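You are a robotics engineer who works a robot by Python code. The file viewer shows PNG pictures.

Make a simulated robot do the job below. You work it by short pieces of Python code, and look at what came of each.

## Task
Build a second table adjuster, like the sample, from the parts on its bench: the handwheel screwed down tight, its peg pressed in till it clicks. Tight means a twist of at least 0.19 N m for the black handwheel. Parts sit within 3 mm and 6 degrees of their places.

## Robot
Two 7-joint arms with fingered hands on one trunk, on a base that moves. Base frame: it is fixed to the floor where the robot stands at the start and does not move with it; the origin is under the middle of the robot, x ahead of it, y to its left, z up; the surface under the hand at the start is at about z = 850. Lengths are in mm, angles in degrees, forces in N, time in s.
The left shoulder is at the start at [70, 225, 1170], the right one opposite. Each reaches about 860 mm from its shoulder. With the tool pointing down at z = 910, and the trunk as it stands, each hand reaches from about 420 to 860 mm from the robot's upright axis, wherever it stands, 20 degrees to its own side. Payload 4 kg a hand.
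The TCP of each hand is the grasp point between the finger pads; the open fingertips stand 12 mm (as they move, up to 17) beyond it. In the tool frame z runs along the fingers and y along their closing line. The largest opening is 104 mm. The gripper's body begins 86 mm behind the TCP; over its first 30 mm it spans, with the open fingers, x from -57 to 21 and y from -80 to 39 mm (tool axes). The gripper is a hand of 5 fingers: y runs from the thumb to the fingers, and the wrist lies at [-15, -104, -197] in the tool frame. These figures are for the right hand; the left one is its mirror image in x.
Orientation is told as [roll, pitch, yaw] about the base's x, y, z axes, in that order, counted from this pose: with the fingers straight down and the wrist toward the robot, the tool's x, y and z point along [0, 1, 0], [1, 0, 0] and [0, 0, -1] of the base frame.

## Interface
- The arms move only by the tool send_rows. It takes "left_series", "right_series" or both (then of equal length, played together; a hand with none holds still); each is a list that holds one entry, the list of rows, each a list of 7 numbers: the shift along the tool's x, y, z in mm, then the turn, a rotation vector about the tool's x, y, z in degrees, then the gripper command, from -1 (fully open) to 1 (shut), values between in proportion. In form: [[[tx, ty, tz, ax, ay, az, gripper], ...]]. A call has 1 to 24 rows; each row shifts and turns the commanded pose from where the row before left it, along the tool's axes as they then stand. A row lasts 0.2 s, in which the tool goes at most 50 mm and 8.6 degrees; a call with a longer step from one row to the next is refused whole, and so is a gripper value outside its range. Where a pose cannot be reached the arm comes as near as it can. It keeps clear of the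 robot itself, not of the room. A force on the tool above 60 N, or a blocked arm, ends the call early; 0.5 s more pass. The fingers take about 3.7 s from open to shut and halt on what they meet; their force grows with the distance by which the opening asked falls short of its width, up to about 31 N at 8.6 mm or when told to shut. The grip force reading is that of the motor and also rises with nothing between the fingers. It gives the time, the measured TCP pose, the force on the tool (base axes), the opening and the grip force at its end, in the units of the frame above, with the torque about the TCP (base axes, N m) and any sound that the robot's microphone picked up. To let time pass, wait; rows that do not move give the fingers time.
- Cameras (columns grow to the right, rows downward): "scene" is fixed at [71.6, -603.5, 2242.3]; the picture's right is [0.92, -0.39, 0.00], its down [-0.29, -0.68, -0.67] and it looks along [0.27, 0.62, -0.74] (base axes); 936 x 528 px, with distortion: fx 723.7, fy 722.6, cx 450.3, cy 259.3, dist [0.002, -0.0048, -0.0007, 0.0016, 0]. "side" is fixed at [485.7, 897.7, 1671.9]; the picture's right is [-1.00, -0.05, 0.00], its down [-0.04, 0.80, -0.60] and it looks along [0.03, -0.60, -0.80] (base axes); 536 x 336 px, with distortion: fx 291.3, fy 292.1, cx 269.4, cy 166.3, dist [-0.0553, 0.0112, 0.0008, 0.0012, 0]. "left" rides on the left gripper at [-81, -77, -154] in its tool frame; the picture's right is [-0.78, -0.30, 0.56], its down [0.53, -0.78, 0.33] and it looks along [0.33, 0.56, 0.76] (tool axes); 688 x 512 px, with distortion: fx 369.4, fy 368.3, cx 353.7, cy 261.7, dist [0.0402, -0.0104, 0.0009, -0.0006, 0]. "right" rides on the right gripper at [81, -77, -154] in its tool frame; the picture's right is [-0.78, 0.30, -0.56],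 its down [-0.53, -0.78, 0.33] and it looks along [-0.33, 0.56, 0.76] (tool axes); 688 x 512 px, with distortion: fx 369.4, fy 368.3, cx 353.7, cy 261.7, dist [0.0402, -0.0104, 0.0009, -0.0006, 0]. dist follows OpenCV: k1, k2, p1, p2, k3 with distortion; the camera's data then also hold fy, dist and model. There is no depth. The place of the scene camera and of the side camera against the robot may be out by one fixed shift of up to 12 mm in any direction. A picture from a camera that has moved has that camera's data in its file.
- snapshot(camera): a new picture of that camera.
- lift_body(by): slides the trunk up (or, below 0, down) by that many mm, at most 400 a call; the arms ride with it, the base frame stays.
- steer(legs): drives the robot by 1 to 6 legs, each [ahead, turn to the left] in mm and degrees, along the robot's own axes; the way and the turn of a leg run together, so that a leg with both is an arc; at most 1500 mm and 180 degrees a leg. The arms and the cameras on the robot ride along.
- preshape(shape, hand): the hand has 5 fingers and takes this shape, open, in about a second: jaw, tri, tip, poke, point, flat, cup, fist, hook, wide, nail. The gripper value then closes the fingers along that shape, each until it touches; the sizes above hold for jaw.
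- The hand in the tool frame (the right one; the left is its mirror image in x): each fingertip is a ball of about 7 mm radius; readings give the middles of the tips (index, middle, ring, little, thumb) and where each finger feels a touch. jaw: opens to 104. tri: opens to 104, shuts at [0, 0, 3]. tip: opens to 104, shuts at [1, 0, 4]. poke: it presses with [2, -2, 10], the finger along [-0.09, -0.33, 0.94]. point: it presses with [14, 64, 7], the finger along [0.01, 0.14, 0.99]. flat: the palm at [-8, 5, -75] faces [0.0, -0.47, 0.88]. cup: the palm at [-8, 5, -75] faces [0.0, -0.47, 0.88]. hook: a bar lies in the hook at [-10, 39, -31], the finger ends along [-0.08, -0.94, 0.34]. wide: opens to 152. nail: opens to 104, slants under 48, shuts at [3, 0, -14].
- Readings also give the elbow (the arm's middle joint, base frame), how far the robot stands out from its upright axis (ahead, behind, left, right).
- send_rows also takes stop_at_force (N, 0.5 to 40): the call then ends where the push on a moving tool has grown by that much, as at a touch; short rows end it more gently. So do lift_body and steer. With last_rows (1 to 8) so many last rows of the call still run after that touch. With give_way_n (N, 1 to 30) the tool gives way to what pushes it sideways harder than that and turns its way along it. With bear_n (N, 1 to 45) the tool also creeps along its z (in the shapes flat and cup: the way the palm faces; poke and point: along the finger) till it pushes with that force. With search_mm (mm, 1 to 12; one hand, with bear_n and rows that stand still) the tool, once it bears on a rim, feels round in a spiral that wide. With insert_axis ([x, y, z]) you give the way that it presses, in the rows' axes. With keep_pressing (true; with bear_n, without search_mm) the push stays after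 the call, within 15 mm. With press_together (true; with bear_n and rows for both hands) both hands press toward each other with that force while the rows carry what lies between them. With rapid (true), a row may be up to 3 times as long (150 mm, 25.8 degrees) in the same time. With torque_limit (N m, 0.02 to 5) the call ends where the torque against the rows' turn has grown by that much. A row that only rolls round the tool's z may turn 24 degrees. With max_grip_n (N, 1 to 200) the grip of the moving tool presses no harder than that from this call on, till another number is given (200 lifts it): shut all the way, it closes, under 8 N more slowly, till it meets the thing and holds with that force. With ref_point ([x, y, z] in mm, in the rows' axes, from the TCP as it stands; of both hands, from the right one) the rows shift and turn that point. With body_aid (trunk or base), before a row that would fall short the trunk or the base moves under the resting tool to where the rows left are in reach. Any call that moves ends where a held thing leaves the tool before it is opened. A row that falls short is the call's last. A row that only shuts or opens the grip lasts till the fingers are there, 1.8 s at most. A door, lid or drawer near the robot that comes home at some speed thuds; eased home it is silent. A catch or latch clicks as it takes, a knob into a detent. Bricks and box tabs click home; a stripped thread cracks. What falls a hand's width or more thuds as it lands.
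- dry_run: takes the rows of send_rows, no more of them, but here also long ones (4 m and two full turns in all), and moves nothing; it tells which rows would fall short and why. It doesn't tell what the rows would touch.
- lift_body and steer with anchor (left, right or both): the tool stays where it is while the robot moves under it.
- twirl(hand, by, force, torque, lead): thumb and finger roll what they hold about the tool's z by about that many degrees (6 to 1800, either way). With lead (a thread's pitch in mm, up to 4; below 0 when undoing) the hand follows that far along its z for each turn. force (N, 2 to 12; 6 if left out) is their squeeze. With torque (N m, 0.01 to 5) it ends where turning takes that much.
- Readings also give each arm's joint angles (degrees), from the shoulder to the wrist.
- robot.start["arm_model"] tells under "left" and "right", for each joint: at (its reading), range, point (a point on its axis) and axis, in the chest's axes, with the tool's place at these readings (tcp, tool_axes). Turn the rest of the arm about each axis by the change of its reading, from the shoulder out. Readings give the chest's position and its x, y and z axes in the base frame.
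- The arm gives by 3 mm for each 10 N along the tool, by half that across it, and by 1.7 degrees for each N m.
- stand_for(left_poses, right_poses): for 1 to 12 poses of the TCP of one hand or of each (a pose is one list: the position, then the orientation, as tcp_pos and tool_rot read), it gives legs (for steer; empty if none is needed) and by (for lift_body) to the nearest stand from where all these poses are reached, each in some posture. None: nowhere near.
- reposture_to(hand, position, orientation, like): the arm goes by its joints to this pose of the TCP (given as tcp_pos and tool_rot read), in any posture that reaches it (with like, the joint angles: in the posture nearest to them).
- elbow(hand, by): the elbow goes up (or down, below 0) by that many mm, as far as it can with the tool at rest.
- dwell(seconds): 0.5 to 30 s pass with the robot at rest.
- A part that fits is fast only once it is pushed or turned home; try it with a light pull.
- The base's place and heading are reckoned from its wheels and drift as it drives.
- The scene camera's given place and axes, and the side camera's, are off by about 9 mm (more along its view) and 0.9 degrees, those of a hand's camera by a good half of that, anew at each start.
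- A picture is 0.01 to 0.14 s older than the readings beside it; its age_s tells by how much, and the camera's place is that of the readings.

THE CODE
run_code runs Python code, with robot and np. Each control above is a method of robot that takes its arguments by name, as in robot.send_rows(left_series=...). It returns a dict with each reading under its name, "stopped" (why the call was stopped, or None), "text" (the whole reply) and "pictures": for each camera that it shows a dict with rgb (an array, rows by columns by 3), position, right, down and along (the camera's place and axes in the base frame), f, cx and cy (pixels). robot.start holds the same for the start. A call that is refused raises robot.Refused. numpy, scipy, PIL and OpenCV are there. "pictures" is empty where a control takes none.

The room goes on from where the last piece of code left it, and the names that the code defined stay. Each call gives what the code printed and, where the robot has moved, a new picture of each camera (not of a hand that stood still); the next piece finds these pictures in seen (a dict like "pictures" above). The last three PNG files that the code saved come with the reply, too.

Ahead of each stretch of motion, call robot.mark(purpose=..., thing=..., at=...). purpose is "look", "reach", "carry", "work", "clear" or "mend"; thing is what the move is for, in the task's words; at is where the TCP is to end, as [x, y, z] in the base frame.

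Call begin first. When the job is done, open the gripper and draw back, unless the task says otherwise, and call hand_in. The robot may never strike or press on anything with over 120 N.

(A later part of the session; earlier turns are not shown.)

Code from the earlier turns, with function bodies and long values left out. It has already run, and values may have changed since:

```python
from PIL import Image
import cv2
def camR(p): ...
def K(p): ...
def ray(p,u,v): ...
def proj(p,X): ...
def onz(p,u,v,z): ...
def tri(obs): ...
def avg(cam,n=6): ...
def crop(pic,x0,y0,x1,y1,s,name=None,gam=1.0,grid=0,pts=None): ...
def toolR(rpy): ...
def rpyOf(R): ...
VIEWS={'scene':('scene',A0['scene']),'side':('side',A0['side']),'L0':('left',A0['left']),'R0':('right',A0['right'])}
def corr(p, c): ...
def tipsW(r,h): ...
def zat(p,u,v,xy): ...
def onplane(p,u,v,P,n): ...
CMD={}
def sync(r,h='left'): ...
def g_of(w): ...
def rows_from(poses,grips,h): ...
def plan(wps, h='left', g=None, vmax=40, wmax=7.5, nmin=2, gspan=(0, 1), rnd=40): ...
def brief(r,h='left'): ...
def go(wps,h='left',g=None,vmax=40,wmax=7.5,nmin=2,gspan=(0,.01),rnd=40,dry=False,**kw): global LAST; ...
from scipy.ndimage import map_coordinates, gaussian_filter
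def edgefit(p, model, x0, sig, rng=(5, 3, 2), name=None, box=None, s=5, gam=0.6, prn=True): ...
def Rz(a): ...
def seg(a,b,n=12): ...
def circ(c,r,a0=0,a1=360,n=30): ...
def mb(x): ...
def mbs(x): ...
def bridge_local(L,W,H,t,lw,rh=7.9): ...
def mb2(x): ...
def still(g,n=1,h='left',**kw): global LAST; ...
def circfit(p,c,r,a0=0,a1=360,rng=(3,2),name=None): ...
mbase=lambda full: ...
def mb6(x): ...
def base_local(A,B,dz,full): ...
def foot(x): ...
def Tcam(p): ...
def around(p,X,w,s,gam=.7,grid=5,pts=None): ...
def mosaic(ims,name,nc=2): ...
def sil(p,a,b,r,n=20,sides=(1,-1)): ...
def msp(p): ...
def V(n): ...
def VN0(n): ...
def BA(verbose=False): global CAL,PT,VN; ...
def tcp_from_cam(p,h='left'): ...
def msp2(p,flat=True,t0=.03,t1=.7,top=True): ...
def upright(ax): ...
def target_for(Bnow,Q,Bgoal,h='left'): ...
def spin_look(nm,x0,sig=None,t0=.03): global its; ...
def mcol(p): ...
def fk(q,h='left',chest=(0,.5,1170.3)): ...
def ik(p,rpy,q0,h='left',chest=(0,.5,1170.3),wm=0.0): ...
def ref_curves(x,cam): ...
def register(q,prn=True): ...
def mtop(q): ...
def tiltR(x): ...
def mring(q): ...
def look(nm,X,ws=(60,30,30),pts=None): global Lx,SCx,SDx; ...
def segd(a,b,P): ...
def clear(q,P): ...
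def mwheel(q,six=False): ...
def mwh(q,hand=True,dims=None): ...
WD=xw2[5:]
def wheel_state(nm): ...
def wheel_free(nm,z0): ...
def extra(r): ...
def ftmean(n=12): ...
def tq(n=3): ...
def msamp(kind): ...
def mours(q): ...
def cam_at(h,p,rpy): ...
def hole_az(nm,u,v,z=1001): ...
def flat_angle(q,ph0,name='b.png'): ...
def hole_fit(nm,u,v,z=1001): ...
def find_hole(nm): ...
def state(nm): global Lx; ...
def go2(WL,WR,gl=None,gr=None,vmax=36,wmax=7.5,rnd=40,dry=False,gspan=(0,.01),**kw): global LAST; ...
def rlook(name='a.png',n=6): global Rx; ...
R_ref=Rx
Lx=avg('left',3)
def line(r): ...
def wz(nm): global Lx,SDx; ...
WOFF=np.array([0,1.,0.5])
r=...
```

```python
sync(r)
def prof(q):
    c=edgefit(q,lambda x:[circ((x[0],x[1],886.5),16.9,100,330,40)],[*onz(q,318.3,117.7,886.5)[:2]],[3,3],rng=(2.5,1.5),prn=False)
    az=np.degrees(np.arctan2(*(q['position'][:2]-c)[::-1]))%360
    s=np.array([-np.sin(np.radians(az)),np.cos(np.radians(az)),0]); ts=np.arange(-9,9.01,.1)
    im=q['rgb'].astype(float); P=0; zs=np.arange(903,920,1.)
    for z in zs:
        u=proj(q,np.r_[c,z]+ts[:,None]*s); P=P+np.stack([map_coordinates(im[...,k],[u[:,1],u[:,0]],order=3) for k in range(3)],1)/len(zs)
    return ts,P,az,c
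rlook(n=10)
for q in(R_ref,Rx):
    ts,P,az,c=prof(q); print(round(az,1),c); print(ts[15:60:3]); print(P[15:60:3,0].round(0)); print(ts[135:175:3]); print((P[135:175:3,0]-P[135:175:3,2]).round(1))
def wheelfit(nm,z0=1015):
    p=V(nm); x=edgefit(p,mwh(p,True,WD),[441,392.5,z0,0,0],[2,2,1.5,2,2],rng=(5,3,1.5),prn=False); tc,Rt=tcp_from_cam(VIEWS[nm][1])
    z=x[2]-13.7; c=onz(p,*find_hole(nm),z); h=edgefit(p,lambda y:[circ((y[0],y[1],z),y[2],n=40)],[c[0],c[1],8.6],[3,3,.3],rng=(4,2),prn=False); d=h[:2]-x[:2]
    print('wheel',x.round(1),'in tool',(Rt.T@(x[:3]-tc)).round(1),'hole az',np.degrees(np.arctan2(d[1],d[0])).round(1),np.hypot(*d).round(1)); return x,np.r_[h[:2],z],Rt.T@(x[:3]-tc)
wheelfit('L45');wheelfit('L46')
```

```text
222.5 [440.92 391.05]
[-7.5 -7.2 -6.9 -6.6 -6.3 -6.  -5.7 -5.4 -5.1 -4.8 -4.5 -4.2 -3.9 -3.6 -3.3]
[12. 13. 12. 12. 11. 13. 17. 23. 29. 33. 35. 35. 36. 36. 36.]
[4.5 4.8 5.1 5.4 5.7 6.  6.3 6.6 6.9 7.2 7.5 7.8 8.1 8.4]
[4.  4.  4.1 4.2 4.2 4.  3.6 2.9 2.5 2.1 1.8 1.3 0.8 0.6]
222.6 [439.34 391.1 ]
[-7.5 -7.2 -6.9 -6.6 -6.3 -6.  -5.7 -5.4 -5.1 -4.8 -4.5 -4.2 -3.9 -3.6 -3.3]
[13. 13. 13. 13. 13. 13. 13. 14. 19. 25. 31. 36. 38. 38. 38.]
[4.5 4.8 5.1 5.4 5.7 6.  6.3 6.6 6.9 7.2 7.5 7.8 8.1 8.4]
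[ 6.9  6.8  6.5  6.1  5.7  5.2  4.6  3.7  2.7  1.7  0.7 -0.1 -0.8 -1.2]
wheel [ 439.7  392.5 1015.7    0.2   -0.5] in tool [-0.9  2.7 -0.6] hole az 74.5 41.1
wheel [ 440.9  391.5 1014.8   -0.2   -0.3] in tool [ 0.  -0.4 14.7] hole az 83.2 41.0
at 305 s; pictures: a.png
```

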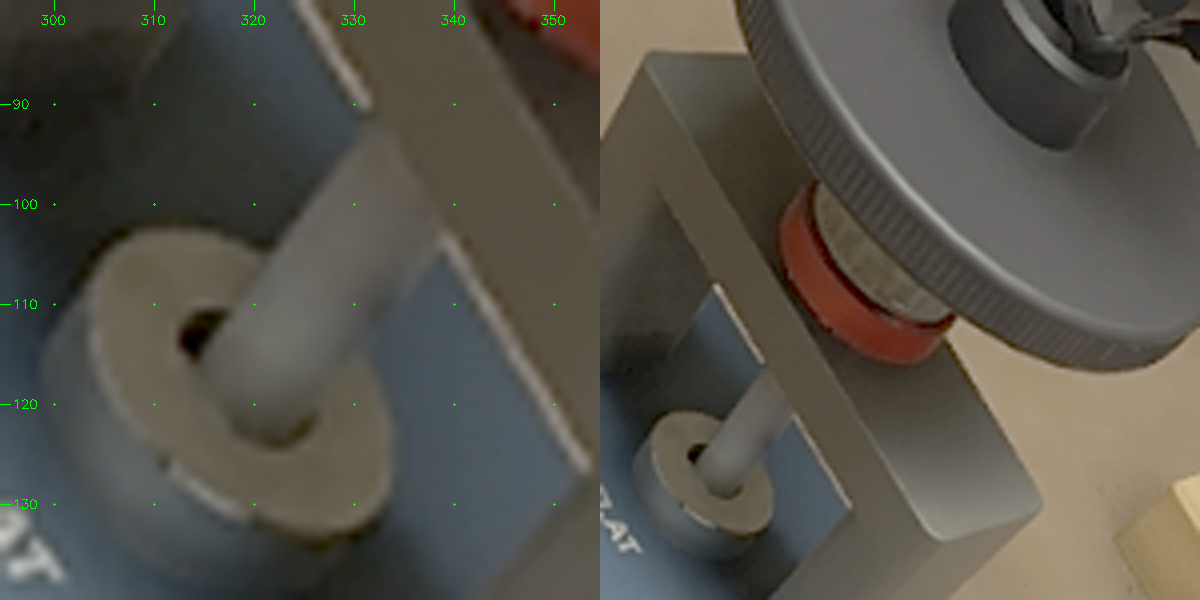

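```python
robot.mark(purpose='mend',thing="spindle's flat back toward FLAT",at=[441.3,391.5,997])
r=still(-.7)
if r['left_opening']<120: r=still(-.7)
p,R=CMD['left']
r=go([(p+R@[0,-.4,0]+[0,0,-32],(0,0,-75))],vmax=14,wmax=4)
r=still(1,max_grip_n=15)
Lx=avg('left',3); VIEWS['L47']=('left',Lx); _,_,WOFF=wheelfit('L47')
Tf=0; log=[]
for i in range(8):
    step=1.5 if Tf>-.13 else (.75 if Tf>-.17 else 0.)
    r=robot.send_rows(left_series=[[[0,0,0,0,0,-step/5,1]]*5]); LAST=r; line(r)
    Tf=.35*Tf+.65*r['left_ft_torque'][2]
    if r['stopped'] or r['left_opening']<95: break
wz('L48'); rlook()
```

```text
{'stopped': None, 'clock': 306.7, 'tcp_pos': [440.8, 391.0, 1030.2], 'tool_rot': [-0.3, -0.1, -68.1], 'force': [-0.1, -0.4, 0.3], 'mean force': [0.26, 0.03, 0.48], 'ft_torque': [0.0, 0.0, 0.02], 'opening': 128.5, 'gripper_force': 0.2, 'shape': 'wide', 'fingertips': [[-5.8, 71.4, -4.6], [11.4, 72.5, -4.2], [27.1, 72.7, -6.5], [42.0, 65.9, -25.8], [0.4, -72.4, -5.1]], 'joint angles': [70.6, 84.6, -58.7, 99.9, 119.9, -79.5, -52.8]}
{'stopped': None, 'clock': 308.2, 'tcp_pos': [440.6, 391.9, 999.6], 'tool_rot': [-0.1, 0.1, -74.7], 'force': [0.9, 0.2, 0.5], 'ft_torque': [-0.03, 0.0, 0.02], 'opening': 128.5, 'gripper_force': 0.0, 'shape': 'wide', 'fingertips': [[-5.8, 71.4, -4.6], [11.4, 72.5, -4.2], [27.1, 72.7, -6.5], [41.7, 65.8, -25.2], [0.4, -72.4, -5.1]], 'joint angles': [67.3, 83.4, -60.2, 98.1, 120.7, -79.3, -61.7]}
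{'stopped': None, 'clock': 310.0, 'tcp_pos': [441.2, 391.9, 999.6], 'tool_rot': [0.0, 0.3, -74.6], 'force': [0.4, 0.1, 3.3], 'mean force': [-0.02, -0.03, 1.17], 'ft_torque': [0.08, 0.05, 0.06], 'opening': 98.6, 'gripper_force': 14.6, 'shape': 'wide', 'fingertips': [[-6.0, 61.1, 1.8], [11.0, 59.4, 4.0], [27.5, 53.8, -0.5], [42.8, 52.5, -17.4], [0.0, -60.6, 1.2]], 'touch': [[-5.1, 53.7, -4.2], [9.4, 53.7, 4.4], [24.4, 49.3, 0.1], None, [-1.3, -54.8, -3.1]], 'joint angles': [67.4, 83.4, -60.1, 98.1, 120.5, -79.5, -61.3]}
wheel [ 440.5  392.3 1014.5   -0.    -0.6] in tool [  0.2  -0.6 -15.6] hole az 95.2 41.0
311.1 [441.6, 391.9, 999.7] [0.2, 0.1, -73.5] T [0.1, 0.05, -0.08] F [-0.3, 1.2, 2.8] 98.7 None []
312.3 [440.9, 390.4, 999.6] [0.0, 0.2, -72.5] T [0.1, -0.03, -0.15] F [-0.9, 1.0, 3.6] 104.5 None []
313.4 [439.7, 392.6, 999.6] [0.3, 0.6, -70.9] T [0.1, 0.03, -0.22] F [-0.8, -0.2, 3.2] 99.3 None []
314.6 [439.9, 392.5, 1000.0] [0.2, 0.3, -70.7] T [0.07, -0.01, -0.08] F [0.7, -0.8, 2.9] 103.6 None []
315.8 [439.8, 392.3, 1000.0] [-0.1, 0.1, -69.3] T [0.07, 0.05, -0.1] F [-0.1, -1.9, 3.7] 104.2 None []
316.9 [439.6, 392.1, 1000.0] [-0.1, 0.1, -67.9] T [0.07, 0.03, -0.14] F [-1.1, 0.4, 3.0] 104.2 None []
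318.1 [439.8, 392.2, 999.9] [0.2, 0.3, -66.8] T [-0.01, 0.02, -0.16] F [-0.9, 0.5, 5.5] 104.3 None []
319.2 [439.8, 392.3, 999.9] [0.1, 0.2, -65.8] T [0.05, 0.03, -0.21] F [1.1, 0.0, 5.6] 104.3 None []
wheel [ 440.5  391.8 1013.9    0.1   -0.6] in tool [  0.5  -1.4 -15.5] hole az [(99, np.float64(1.02)), (98, np.float64(1.08))]
at 319 s; pictures: scene, left, side, a.png
```

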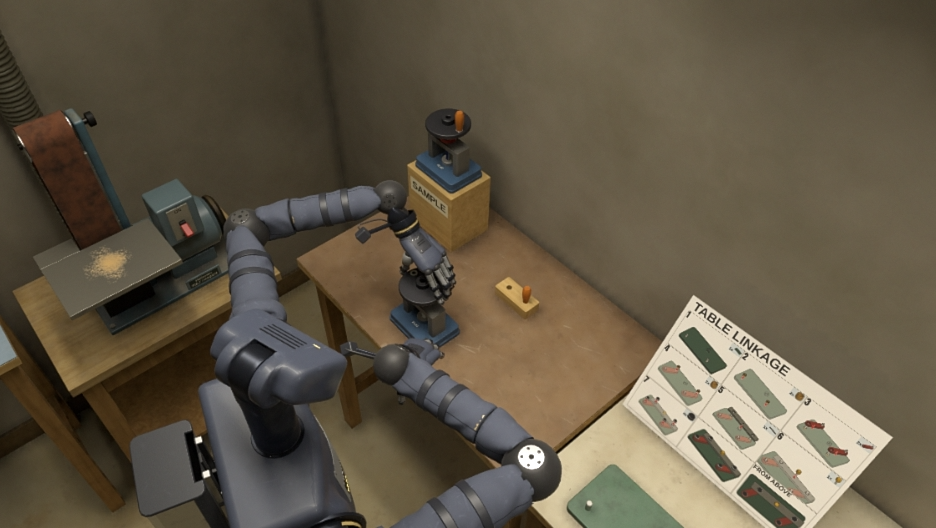

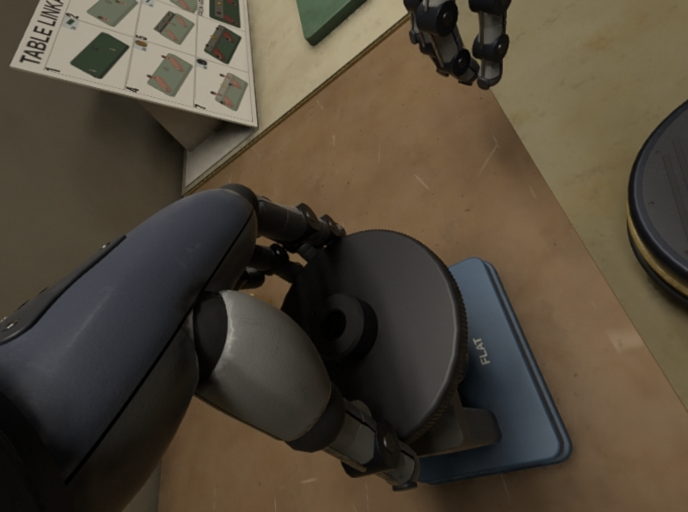

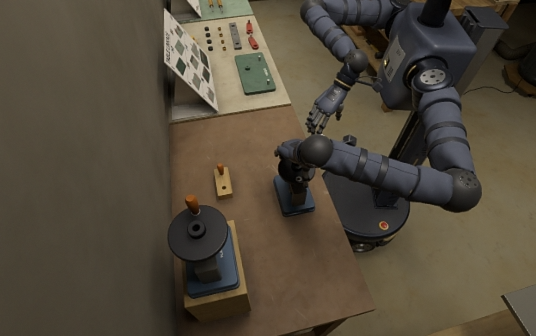

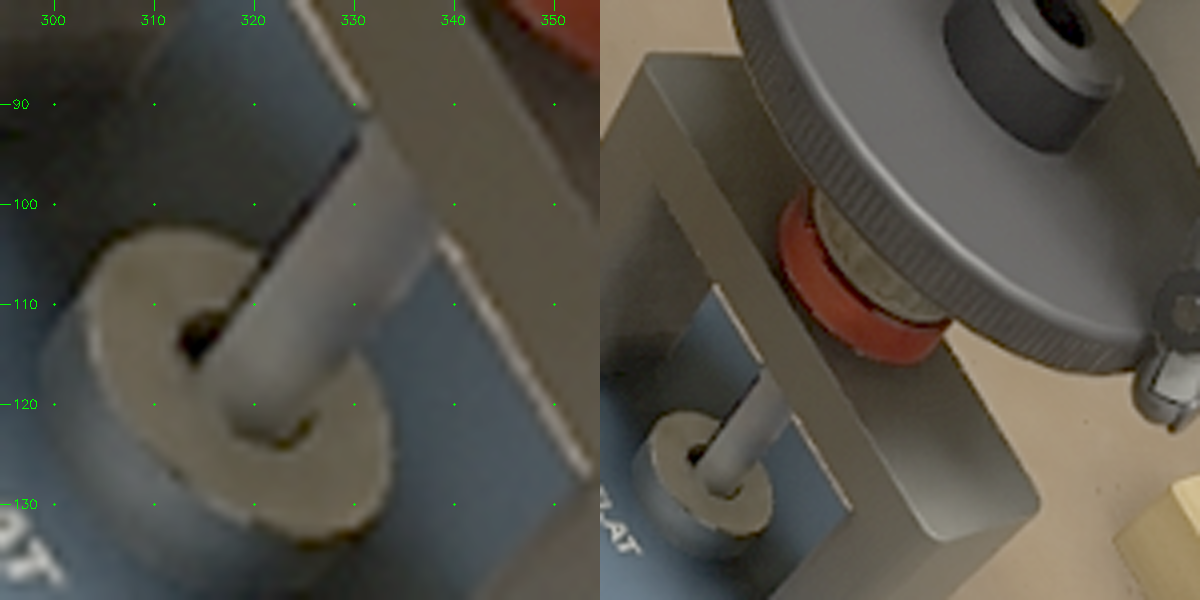

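```python
def ease(total,nmax=40):
    global Tf,r,LAST
    done=0
    for i in range(nmax):
        step=2.5 if Tf>-.07 else 1.5 if Tf>-.13 else (.75 if Tf>-.17 else 0.)
        step=min(step,total-done); up=-.15 if r['left_force'][2]>3.5 else 0
        r=robot.send_rows(left_series=[[[0,0,up,0,0,-step/5,1]]*5]); LAST=r; done+=step
        print(r['left_tool_rot'][2],r['left_ft_torque'][2],r['left_force'],end=' | ')
        Tf=.35*Tf+.65*r['left_ft_torque'][2]
        if r['stopped'] or r['left_opening']<90 or done>=total-1e-6: break
    print(); line(r)
ease(25)
wz('L49'); rlook()
```

```text
-65.7 -0.13 [1.2, -0.1, 4.0] | -64.8 -0.18 [0.2, -0.3, 3.0] | -64.0 -0.21 [-0.1, -1.1, 3.2] | -63.9 -0.08 [0.9, -0.6, 2.4] | -62.7 -0.09 [-1.2, -2.1, 3.1] | -61.2 -0.08 [-0.2, -0.5, 2.8] | -59.4 -0.07 [0.7, -1.1, 2.8] | -58.0 0.0 [-0.5, -0.5, 3.1] | -55.4 -0.15 [0.3, -0.2, 3.1] | -53.5 -0.03 [0.0, -1.4, 3.2] | -51.4 -0.05 [-0.1, -0.7, 2.7] | -48.9 -0.06 [-1.0, -1.5, 1.9] | -46.4 -0.13 [0.8, -1.2, 2.8] | -44.6 0.09 [0.5, -1.1, 2.5] | -42.5 0.06 [0.6, -0.6, 3.2] | -40.0 0.06 [0.9, -0.3, 3.1] | 
338.8 [441.0, 392.1, 1001.1] [-0.1, 0.0, -40.0] T [-0.02, 0.0, 0.06] F [0.9, -0.3, 3.1] 103.8 None []
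wheel [ 439.7  392.4 1014.1    0.3   -0.1] in tool [  0.1  -1.7 -15.1] hole az [(126, np.float64(1.06)), (126, np.float64(1.05))]
at 339 s; pictures: scene, left, side, a.png
```

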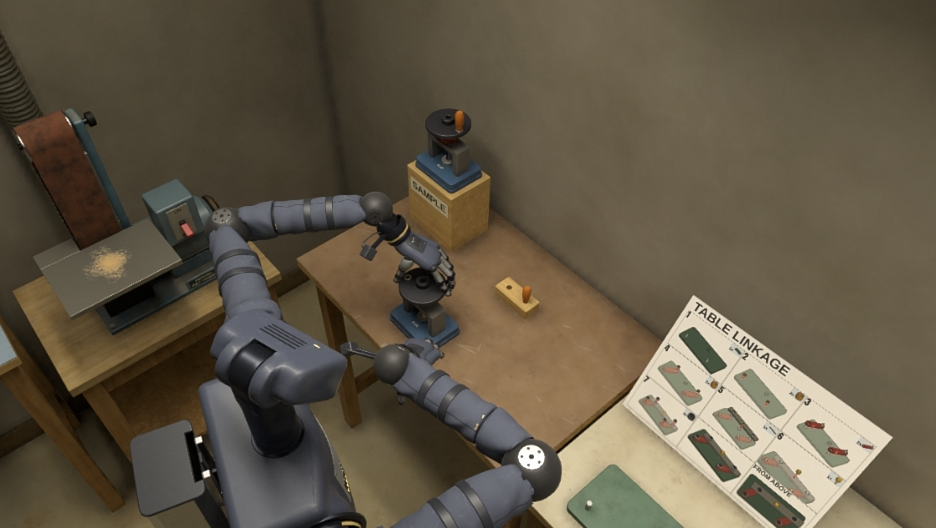

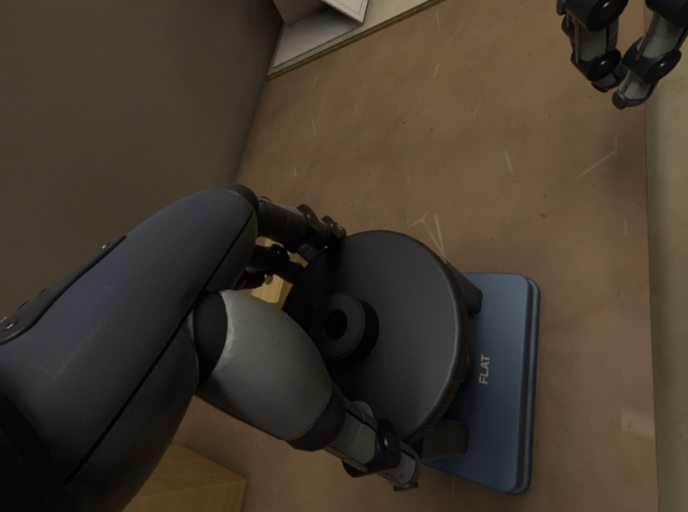

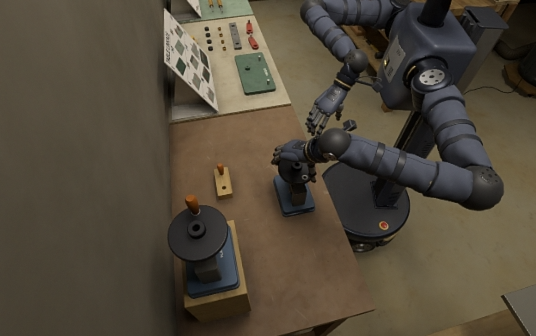

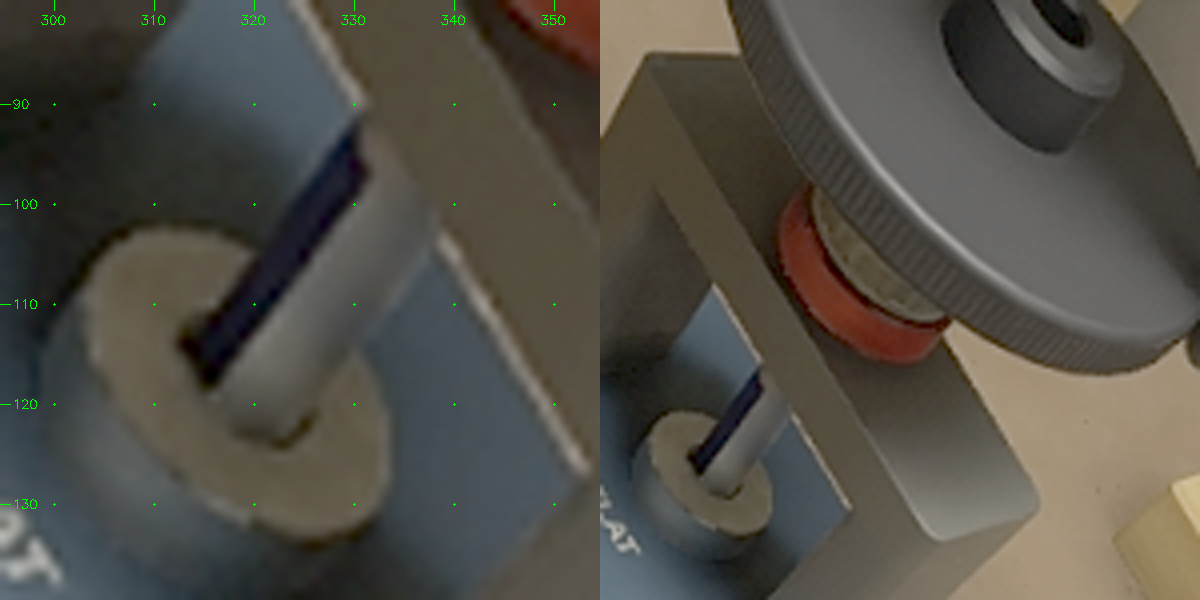

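```python
def flat_angle(q,ph0,name='b.png'):
    ts,P,az,c=prof(q); s=np.array([-np.sin(np.radians(az)),np.cos(np.radians(az)),0])
    def m(x):
        Pz=lambda z:np.r_[c,z]+x[0]*s; e=lambda a:6.19*np.array([np.cos(np.radians(a)),np.sin(np.radians(a)),0])
        cs=[seg(Pz(903),Pz(920))+6.19*s,seg(Pz(892),Pz(914))+e(x[1]+35.4),seg(Pz(896),Pz(914))+e(x[1]-35.4)]
        if ph0>188: cs+=[seg(Pz(903),Pz(918))-6.19*s]
        return cs
    x=edgefit(q,m,[0,ph0],[1,20],rng=(2,1.5,1),name=name,gam=.5); return x[1]
ph=flat_angle(Rx,163)
d=196.4-ph; n=int(np.ceil(d/4))
r=robot.send_rows(left_series=[[[0,0,0,0,0,-d/n,1]]*n],ref_point=[0,-1,0],torque_limit=.2); LAST=r; line(r)
wz('L50'); rlook(n=8); ph=flat_angle(Rx,196,'c.png')
```

```text
fit [  0.27 168.68] med res px 0.1
340.7 [441.1, 392.7, 1001.0] [0.0, -0.1, -12.4] T [0.0, 0.05, -0.07] F [0.4, -0.9, 3.1] 103.7 None []
wheel [ 439.7  392.2 1015.3    0.3   -0.3] in tool [  0.1  -1.7 -15. ] hole az [(152, np.float64(0.84)), (154, np.float64(0.77))]
fit [ -0.16 200.47] med res px 0.09
at 341 s; pictures: scene, left, side, b.png, a.png, c.png
```

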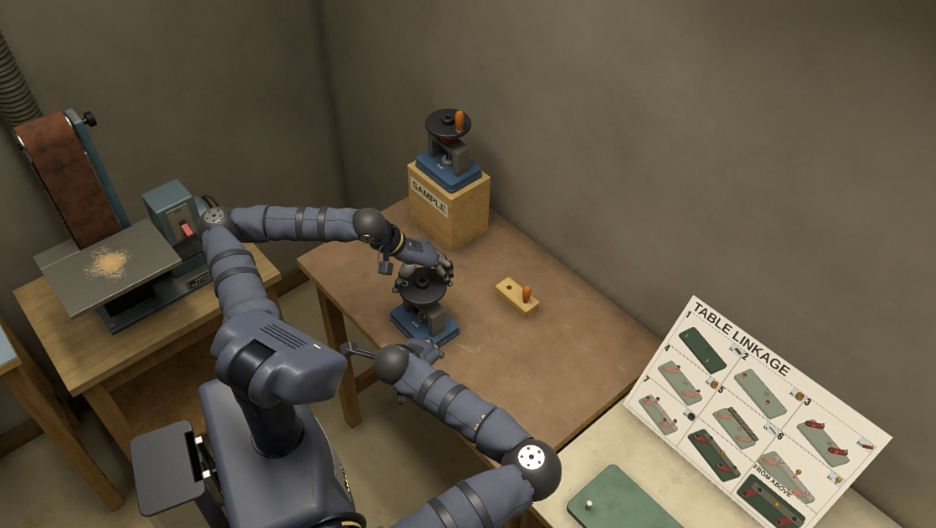

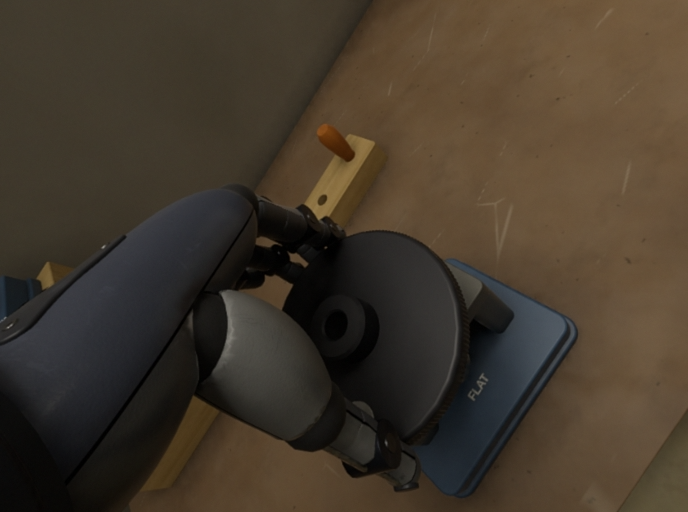

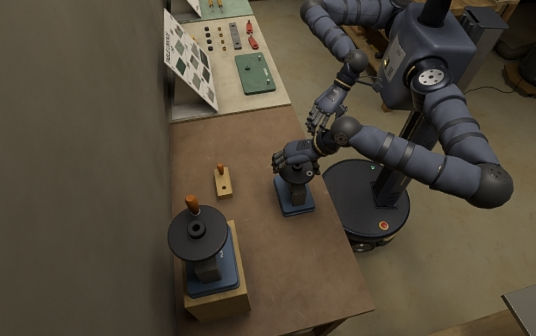

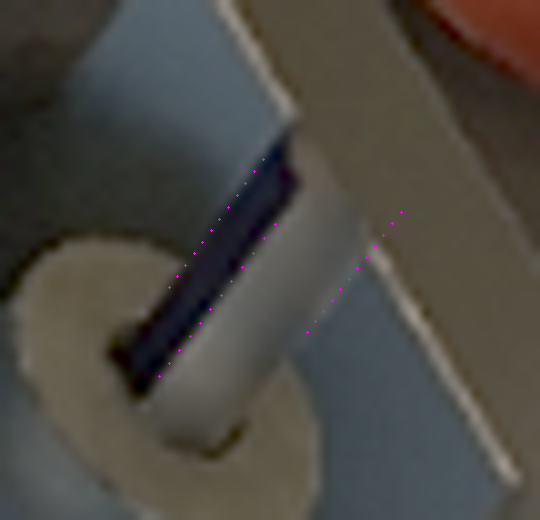

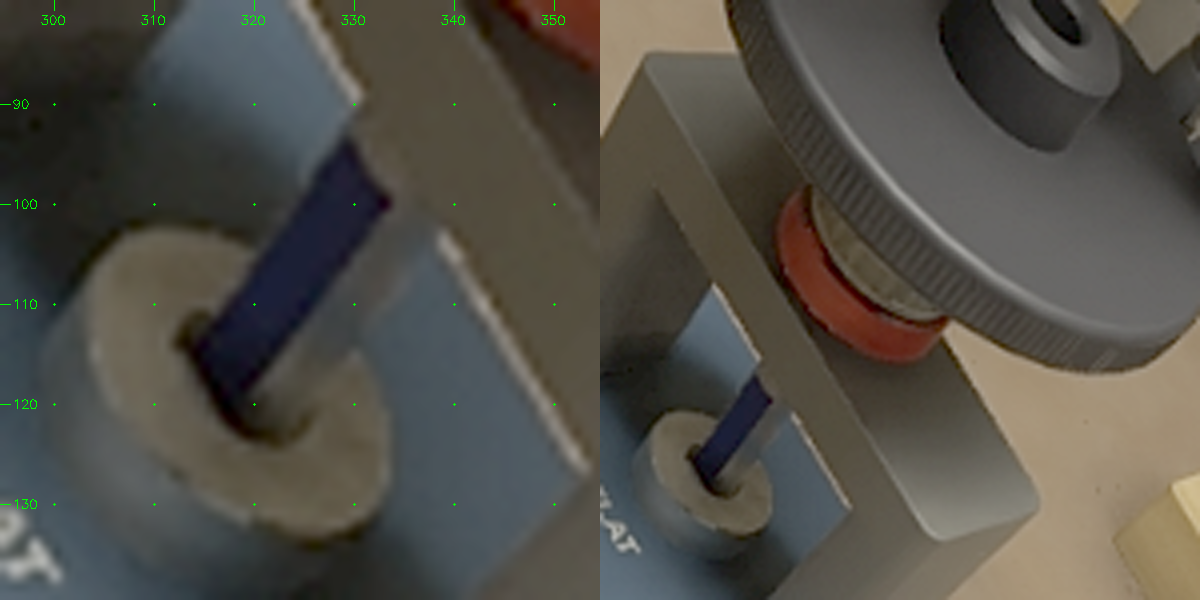

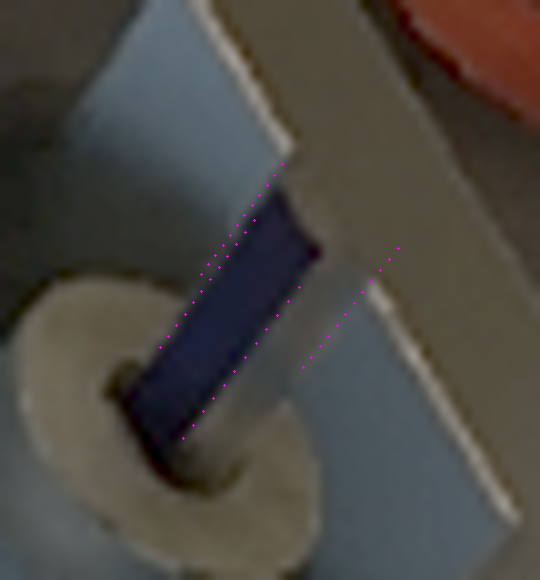

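```python
rlook(n=24)
ts,P,az,c=prof(Rx)
W_,H_=900,500; im=np.full((H_,W_,3),255,np.uint8)
X=lambda t:int((t+9)/18*W_)
for t in range(-9,10): cv2.line(im,(X(t),0),(X(t),H_),(220,220,220),1); cv2.putText(im,str(t),(X(t),15),0,.45,(0,0,0),1)
for k,col in enumerate([(255,0,0),(0,160,0),(0,0,255)]):
    cv2.polylines(im,[np.c_[[X(t) for t in ts],H_-P[:,k]*9].astype(np.int32)],False,col,1)
Image.fromarray(im).save('b.png'); print(az,c)
crop(Rx,305,85,345,130,22,'c.png',.45,5)
```

```text
222.5696579356138 [439.54 391.22]
at 341 s; pictures: a.png, b.png, c.png
```

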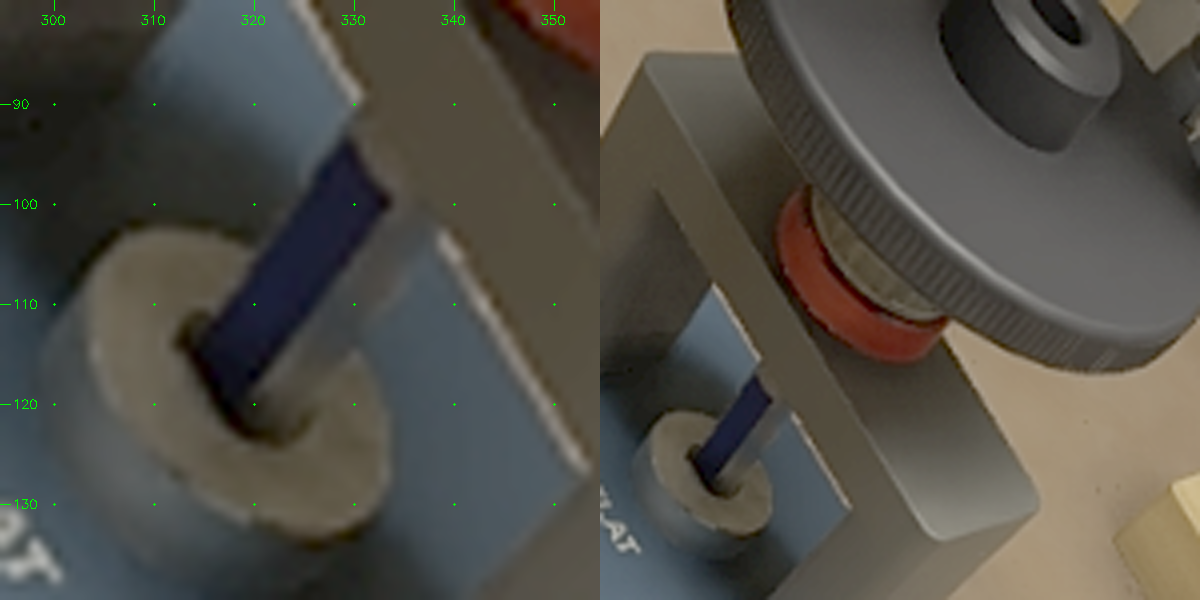

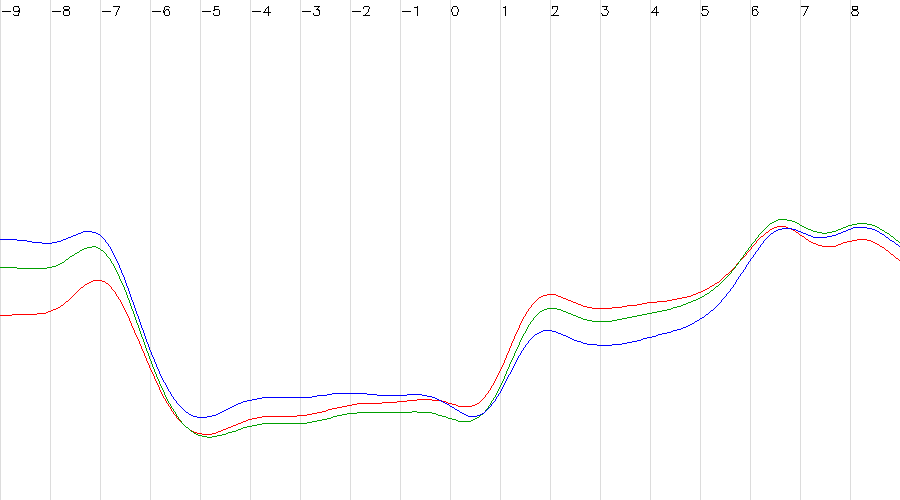

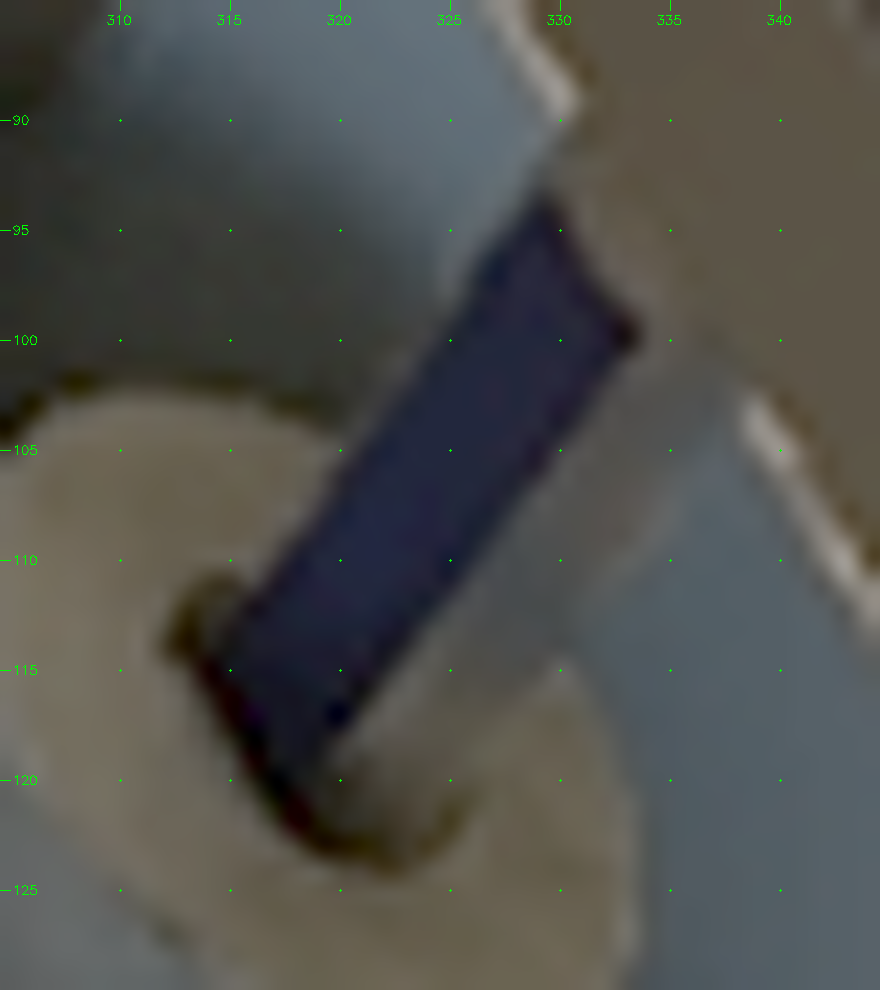

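```python
robot.mark(purpose='work',thing='handwheel',at=[441.1,392.7,1001])
yaw0=r['left_tool_rot'][2]
r=robot.send_rows(left_series=[[[0,0,0,0,0,4.4,1]]*5],ref_point=[0,-1,0]); line(r); tot=22
while tot<34 and r['left_ft_torque'][2]<.26:
    r=robot.send_rows(left_series=[[[0,0,0,0,0,.75,1]]*2],ref_point=[0,-1,0]); line(r); tot+=1.5
r=tq(2); extra(r); LAST=r
wz('L51'); rlook(); print(tot)
```

```text
342.1 [441.0, 392.3, 1001.1] [0.1, -0.1, -34.1] T [-0.02, -0.01, 0.08] F [0.1, -1.2, 3.9] 103.7 None []
342.8 [441.1, 392.2, 1001.2] [0.2, -0.2, -35.6] T [0.0, 0.05, 0.09] F [-0.3, -0.6, 3.4] 103.8 None []
343.4 [440.9, 392.2, 1001.2] [0.1, -0.2, -37.0] T [-0.03, 0.03, 0.13] F [2.2, -2.8, 3.8] 104.0 None []
344.0 [441.0, 392.1, 1001.3] [0.1, -0.2, -38.7] T [0.02, 0.07, 0.18] F [0.5, -0.9, 2.9] 104.0 None []
344.7 [441.1, 392.3, 1001.3] [0.0, -0.1, -40.0] T [0.04, 0.06, 0.14] F [2.0, -1.8, 4.1] 104.0 None []
345.5 [441.0, 392.2, 1001.2] [0.0, -0.1, -41.7] T [0.06, 0.02, 0.1] F [1.5, 0.0, 4.5] 104.0 None []
346.2 [441.0, 391.7, 1000.7] [0.0, -0.1, -43.0] T [0.0, 0.02, 0.12] F [0.7, -1.2, 3.7] 103.8 None []
346.9 [440.9, 391.7, 1000.8] [0.0, 0.1, -44.6] T [-0.02, 0.01, 0.17] F [0.8, -1.6, 3.2] 103.8 None []
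347.6 [441.0, 391.8, 1000.8] [0.0, 0.0, -46.1] T [-0.01, 0.05, 0.15] F [0.0, -1.9, 3.5] 103.8 None []
[0.16 0.15] [-0.04  0.01  0.15] [-0.17, -1.39, 3.32]
['clock: 348.7', 'chest position: [0.1, -0.8, 1167.9]']
wheel [ 439.4  392.4 1015.1    0.3   -0.3] in tool [  0.5  -2.  -14.8] hole az [(119, np.float64(1.1)), (119, np.float64(1.03))]
34.0
at 349 s; pictures: scene, left, side, a.png
```

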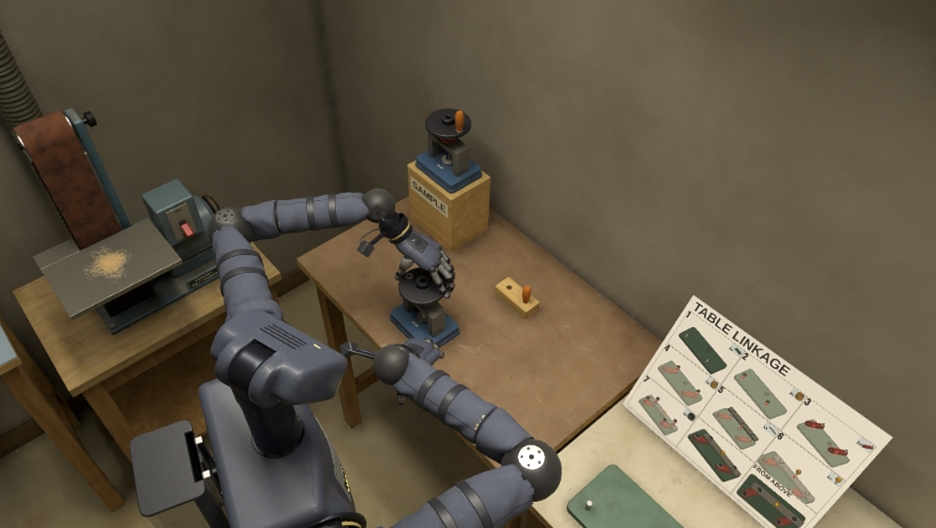

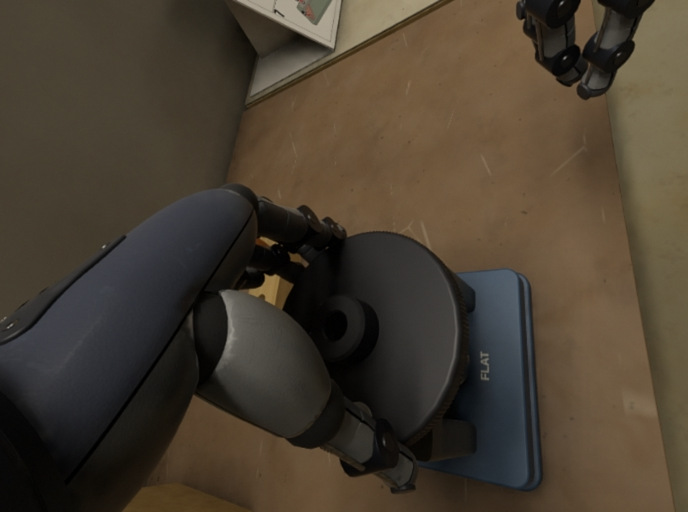

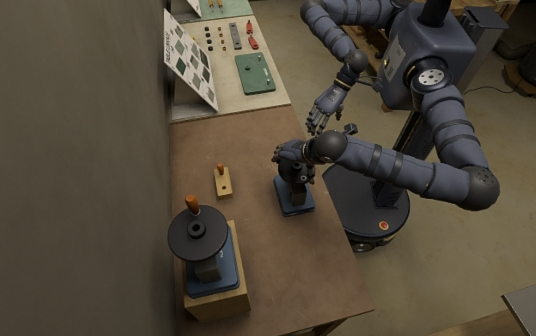

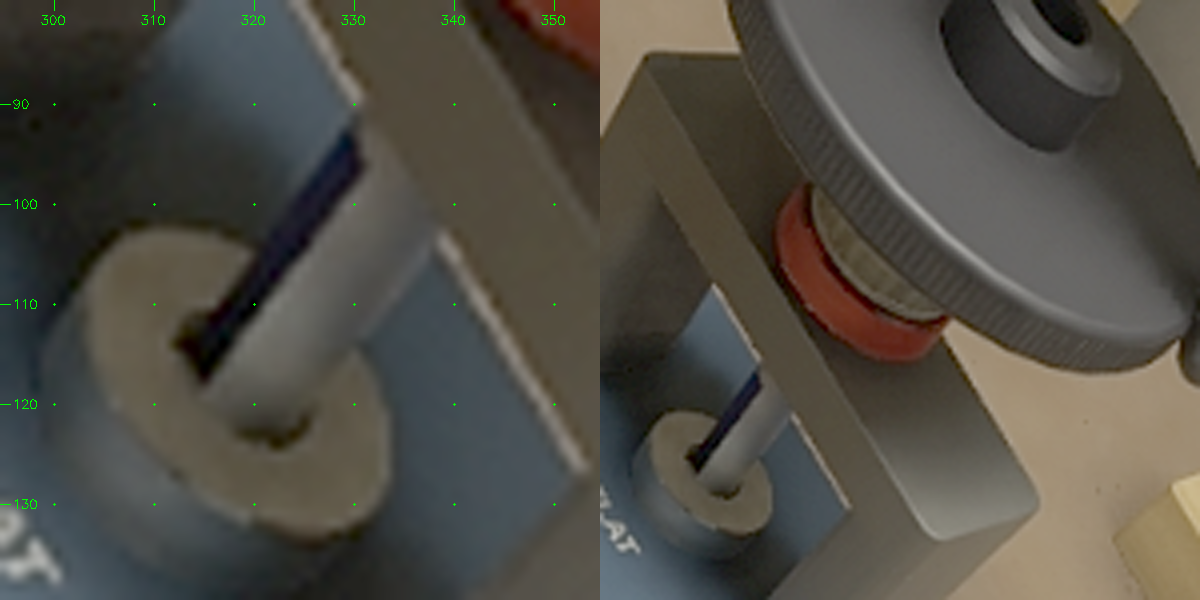

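```python
ph=flat_angle(Rx,161)
r=robot.send_rows(left_series=[[[0,0,0,0,0,4.0,1]]*2],ref_point=[0,-1,0],torque_limit=.11); line(r); extra(r); LAST=r
wz('L52'); rlook(); ph=flat_angle(Rx,155)
```

```text
fit [  0.19 161.53] med res px 0.1
349.6 [440.8, 391.5, 1001.1] [0.0, -0.1, -48.0] T [-0.01, 0.02, 0.01] F [-0.5, -2.0, 1.3] 103.9 stopped in row 2 (left hand): the torque grew by the amount asked; the commanded pose is now the measured one []
['clock: 349.6', "left joints allow a turn about the tool's z of: [150.0, -110.0]", 'chest position: [-0.1, -0.8, 1167.9]', 'stopped in row 2 (left hand): the torque grew by the amount asked; the commanded pose is now the measured one']
wheel [ 440.7  393.5 1015.1    0.1   -0.5] in tool [  0.7  -1.9 -14.6] hole az [(116, np.float64(1.07)), (117, np.float64(1.07))]
fit [  0.27 160.38] med res px 0.1
at 350 s; pictures: scene, side, a.png, b.png
```

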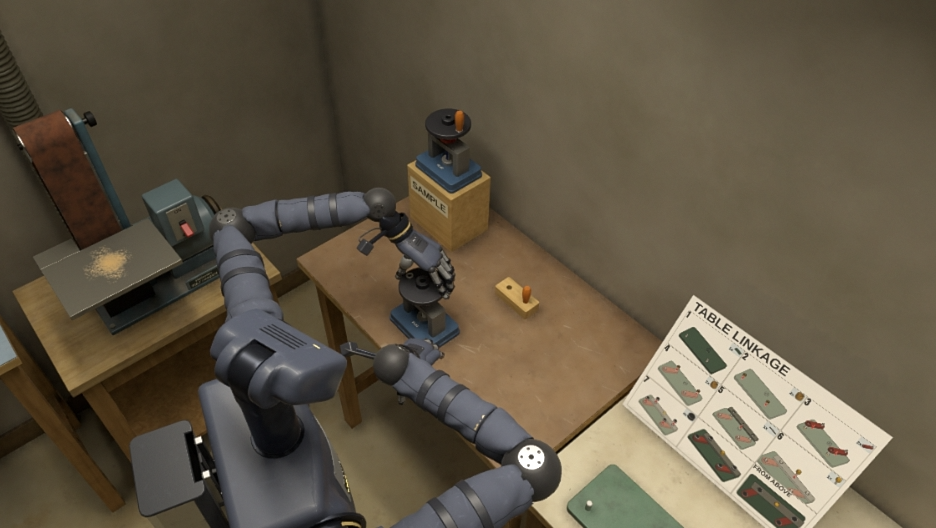

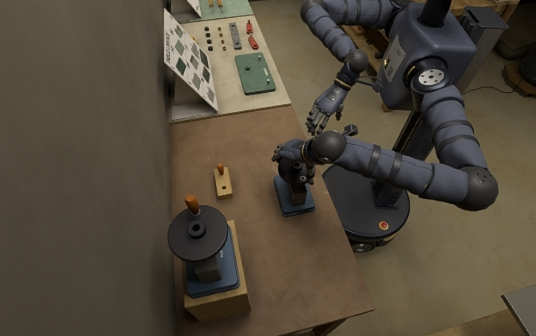

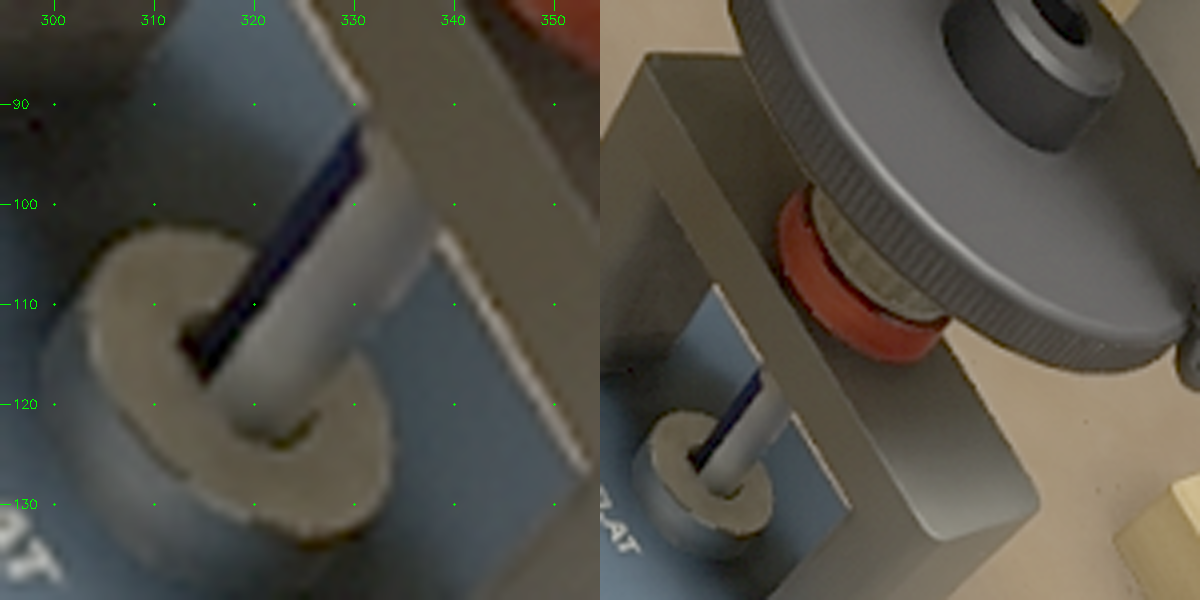

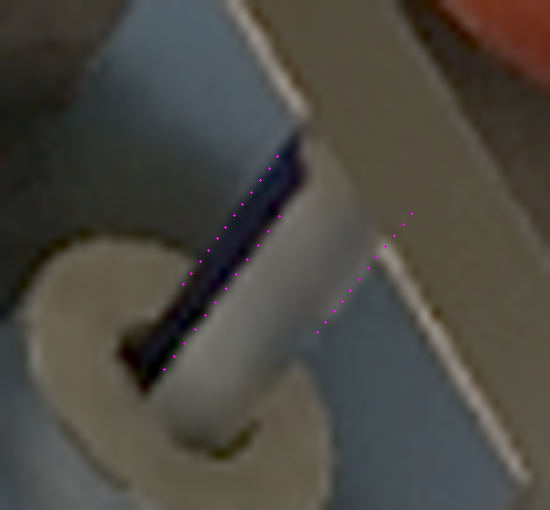

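```python
Tf=-.08
ease(9)
r=robot.send_rows(left_series=[[[0,0,0,0,0,-25/7,1]]*7],ref_point=[0,-1,0],torque_limit=.2); LAST=r; line(r)
wz('L53'); rlook(n=12); ph=flat_angle(Rx,197,'c.png')
```

```text
-47.0 0.03 [0.9, -1.8, 2.5] | -44.2 0.0 [1.2, -0.8, 2.8] | -41.7 0.07 [2.1, -1.0, 2.8] | -39.4 0.01 [1.1, -1.0, 3.1] | 
354.4 [442.7, 390.7, 1001.7] [0.0, -0.1, -39.4] T [-0.12, -0.14, 0.01] F [1.1, -1.0, 3.1] 103.4 None []
356.1 [443.1, 391.6, 1001.8] [-0.3, -0.5, -14.3] T [0.0, 0.0, -0.02] F [-0.1, -1.8, 0.1] 103.5 None []
wheel [ 439.7  391.9 1014.1    0.3   -0.5] in tool [  0.4  -1.8 -13.7] hole az [(152, np.float64(0.93)), (152, np.float64(0.84))]
fit [ -0.17 198.62] med res px 0.23
at 356 s; pictures: scene, left, side, a.png, c.png
```

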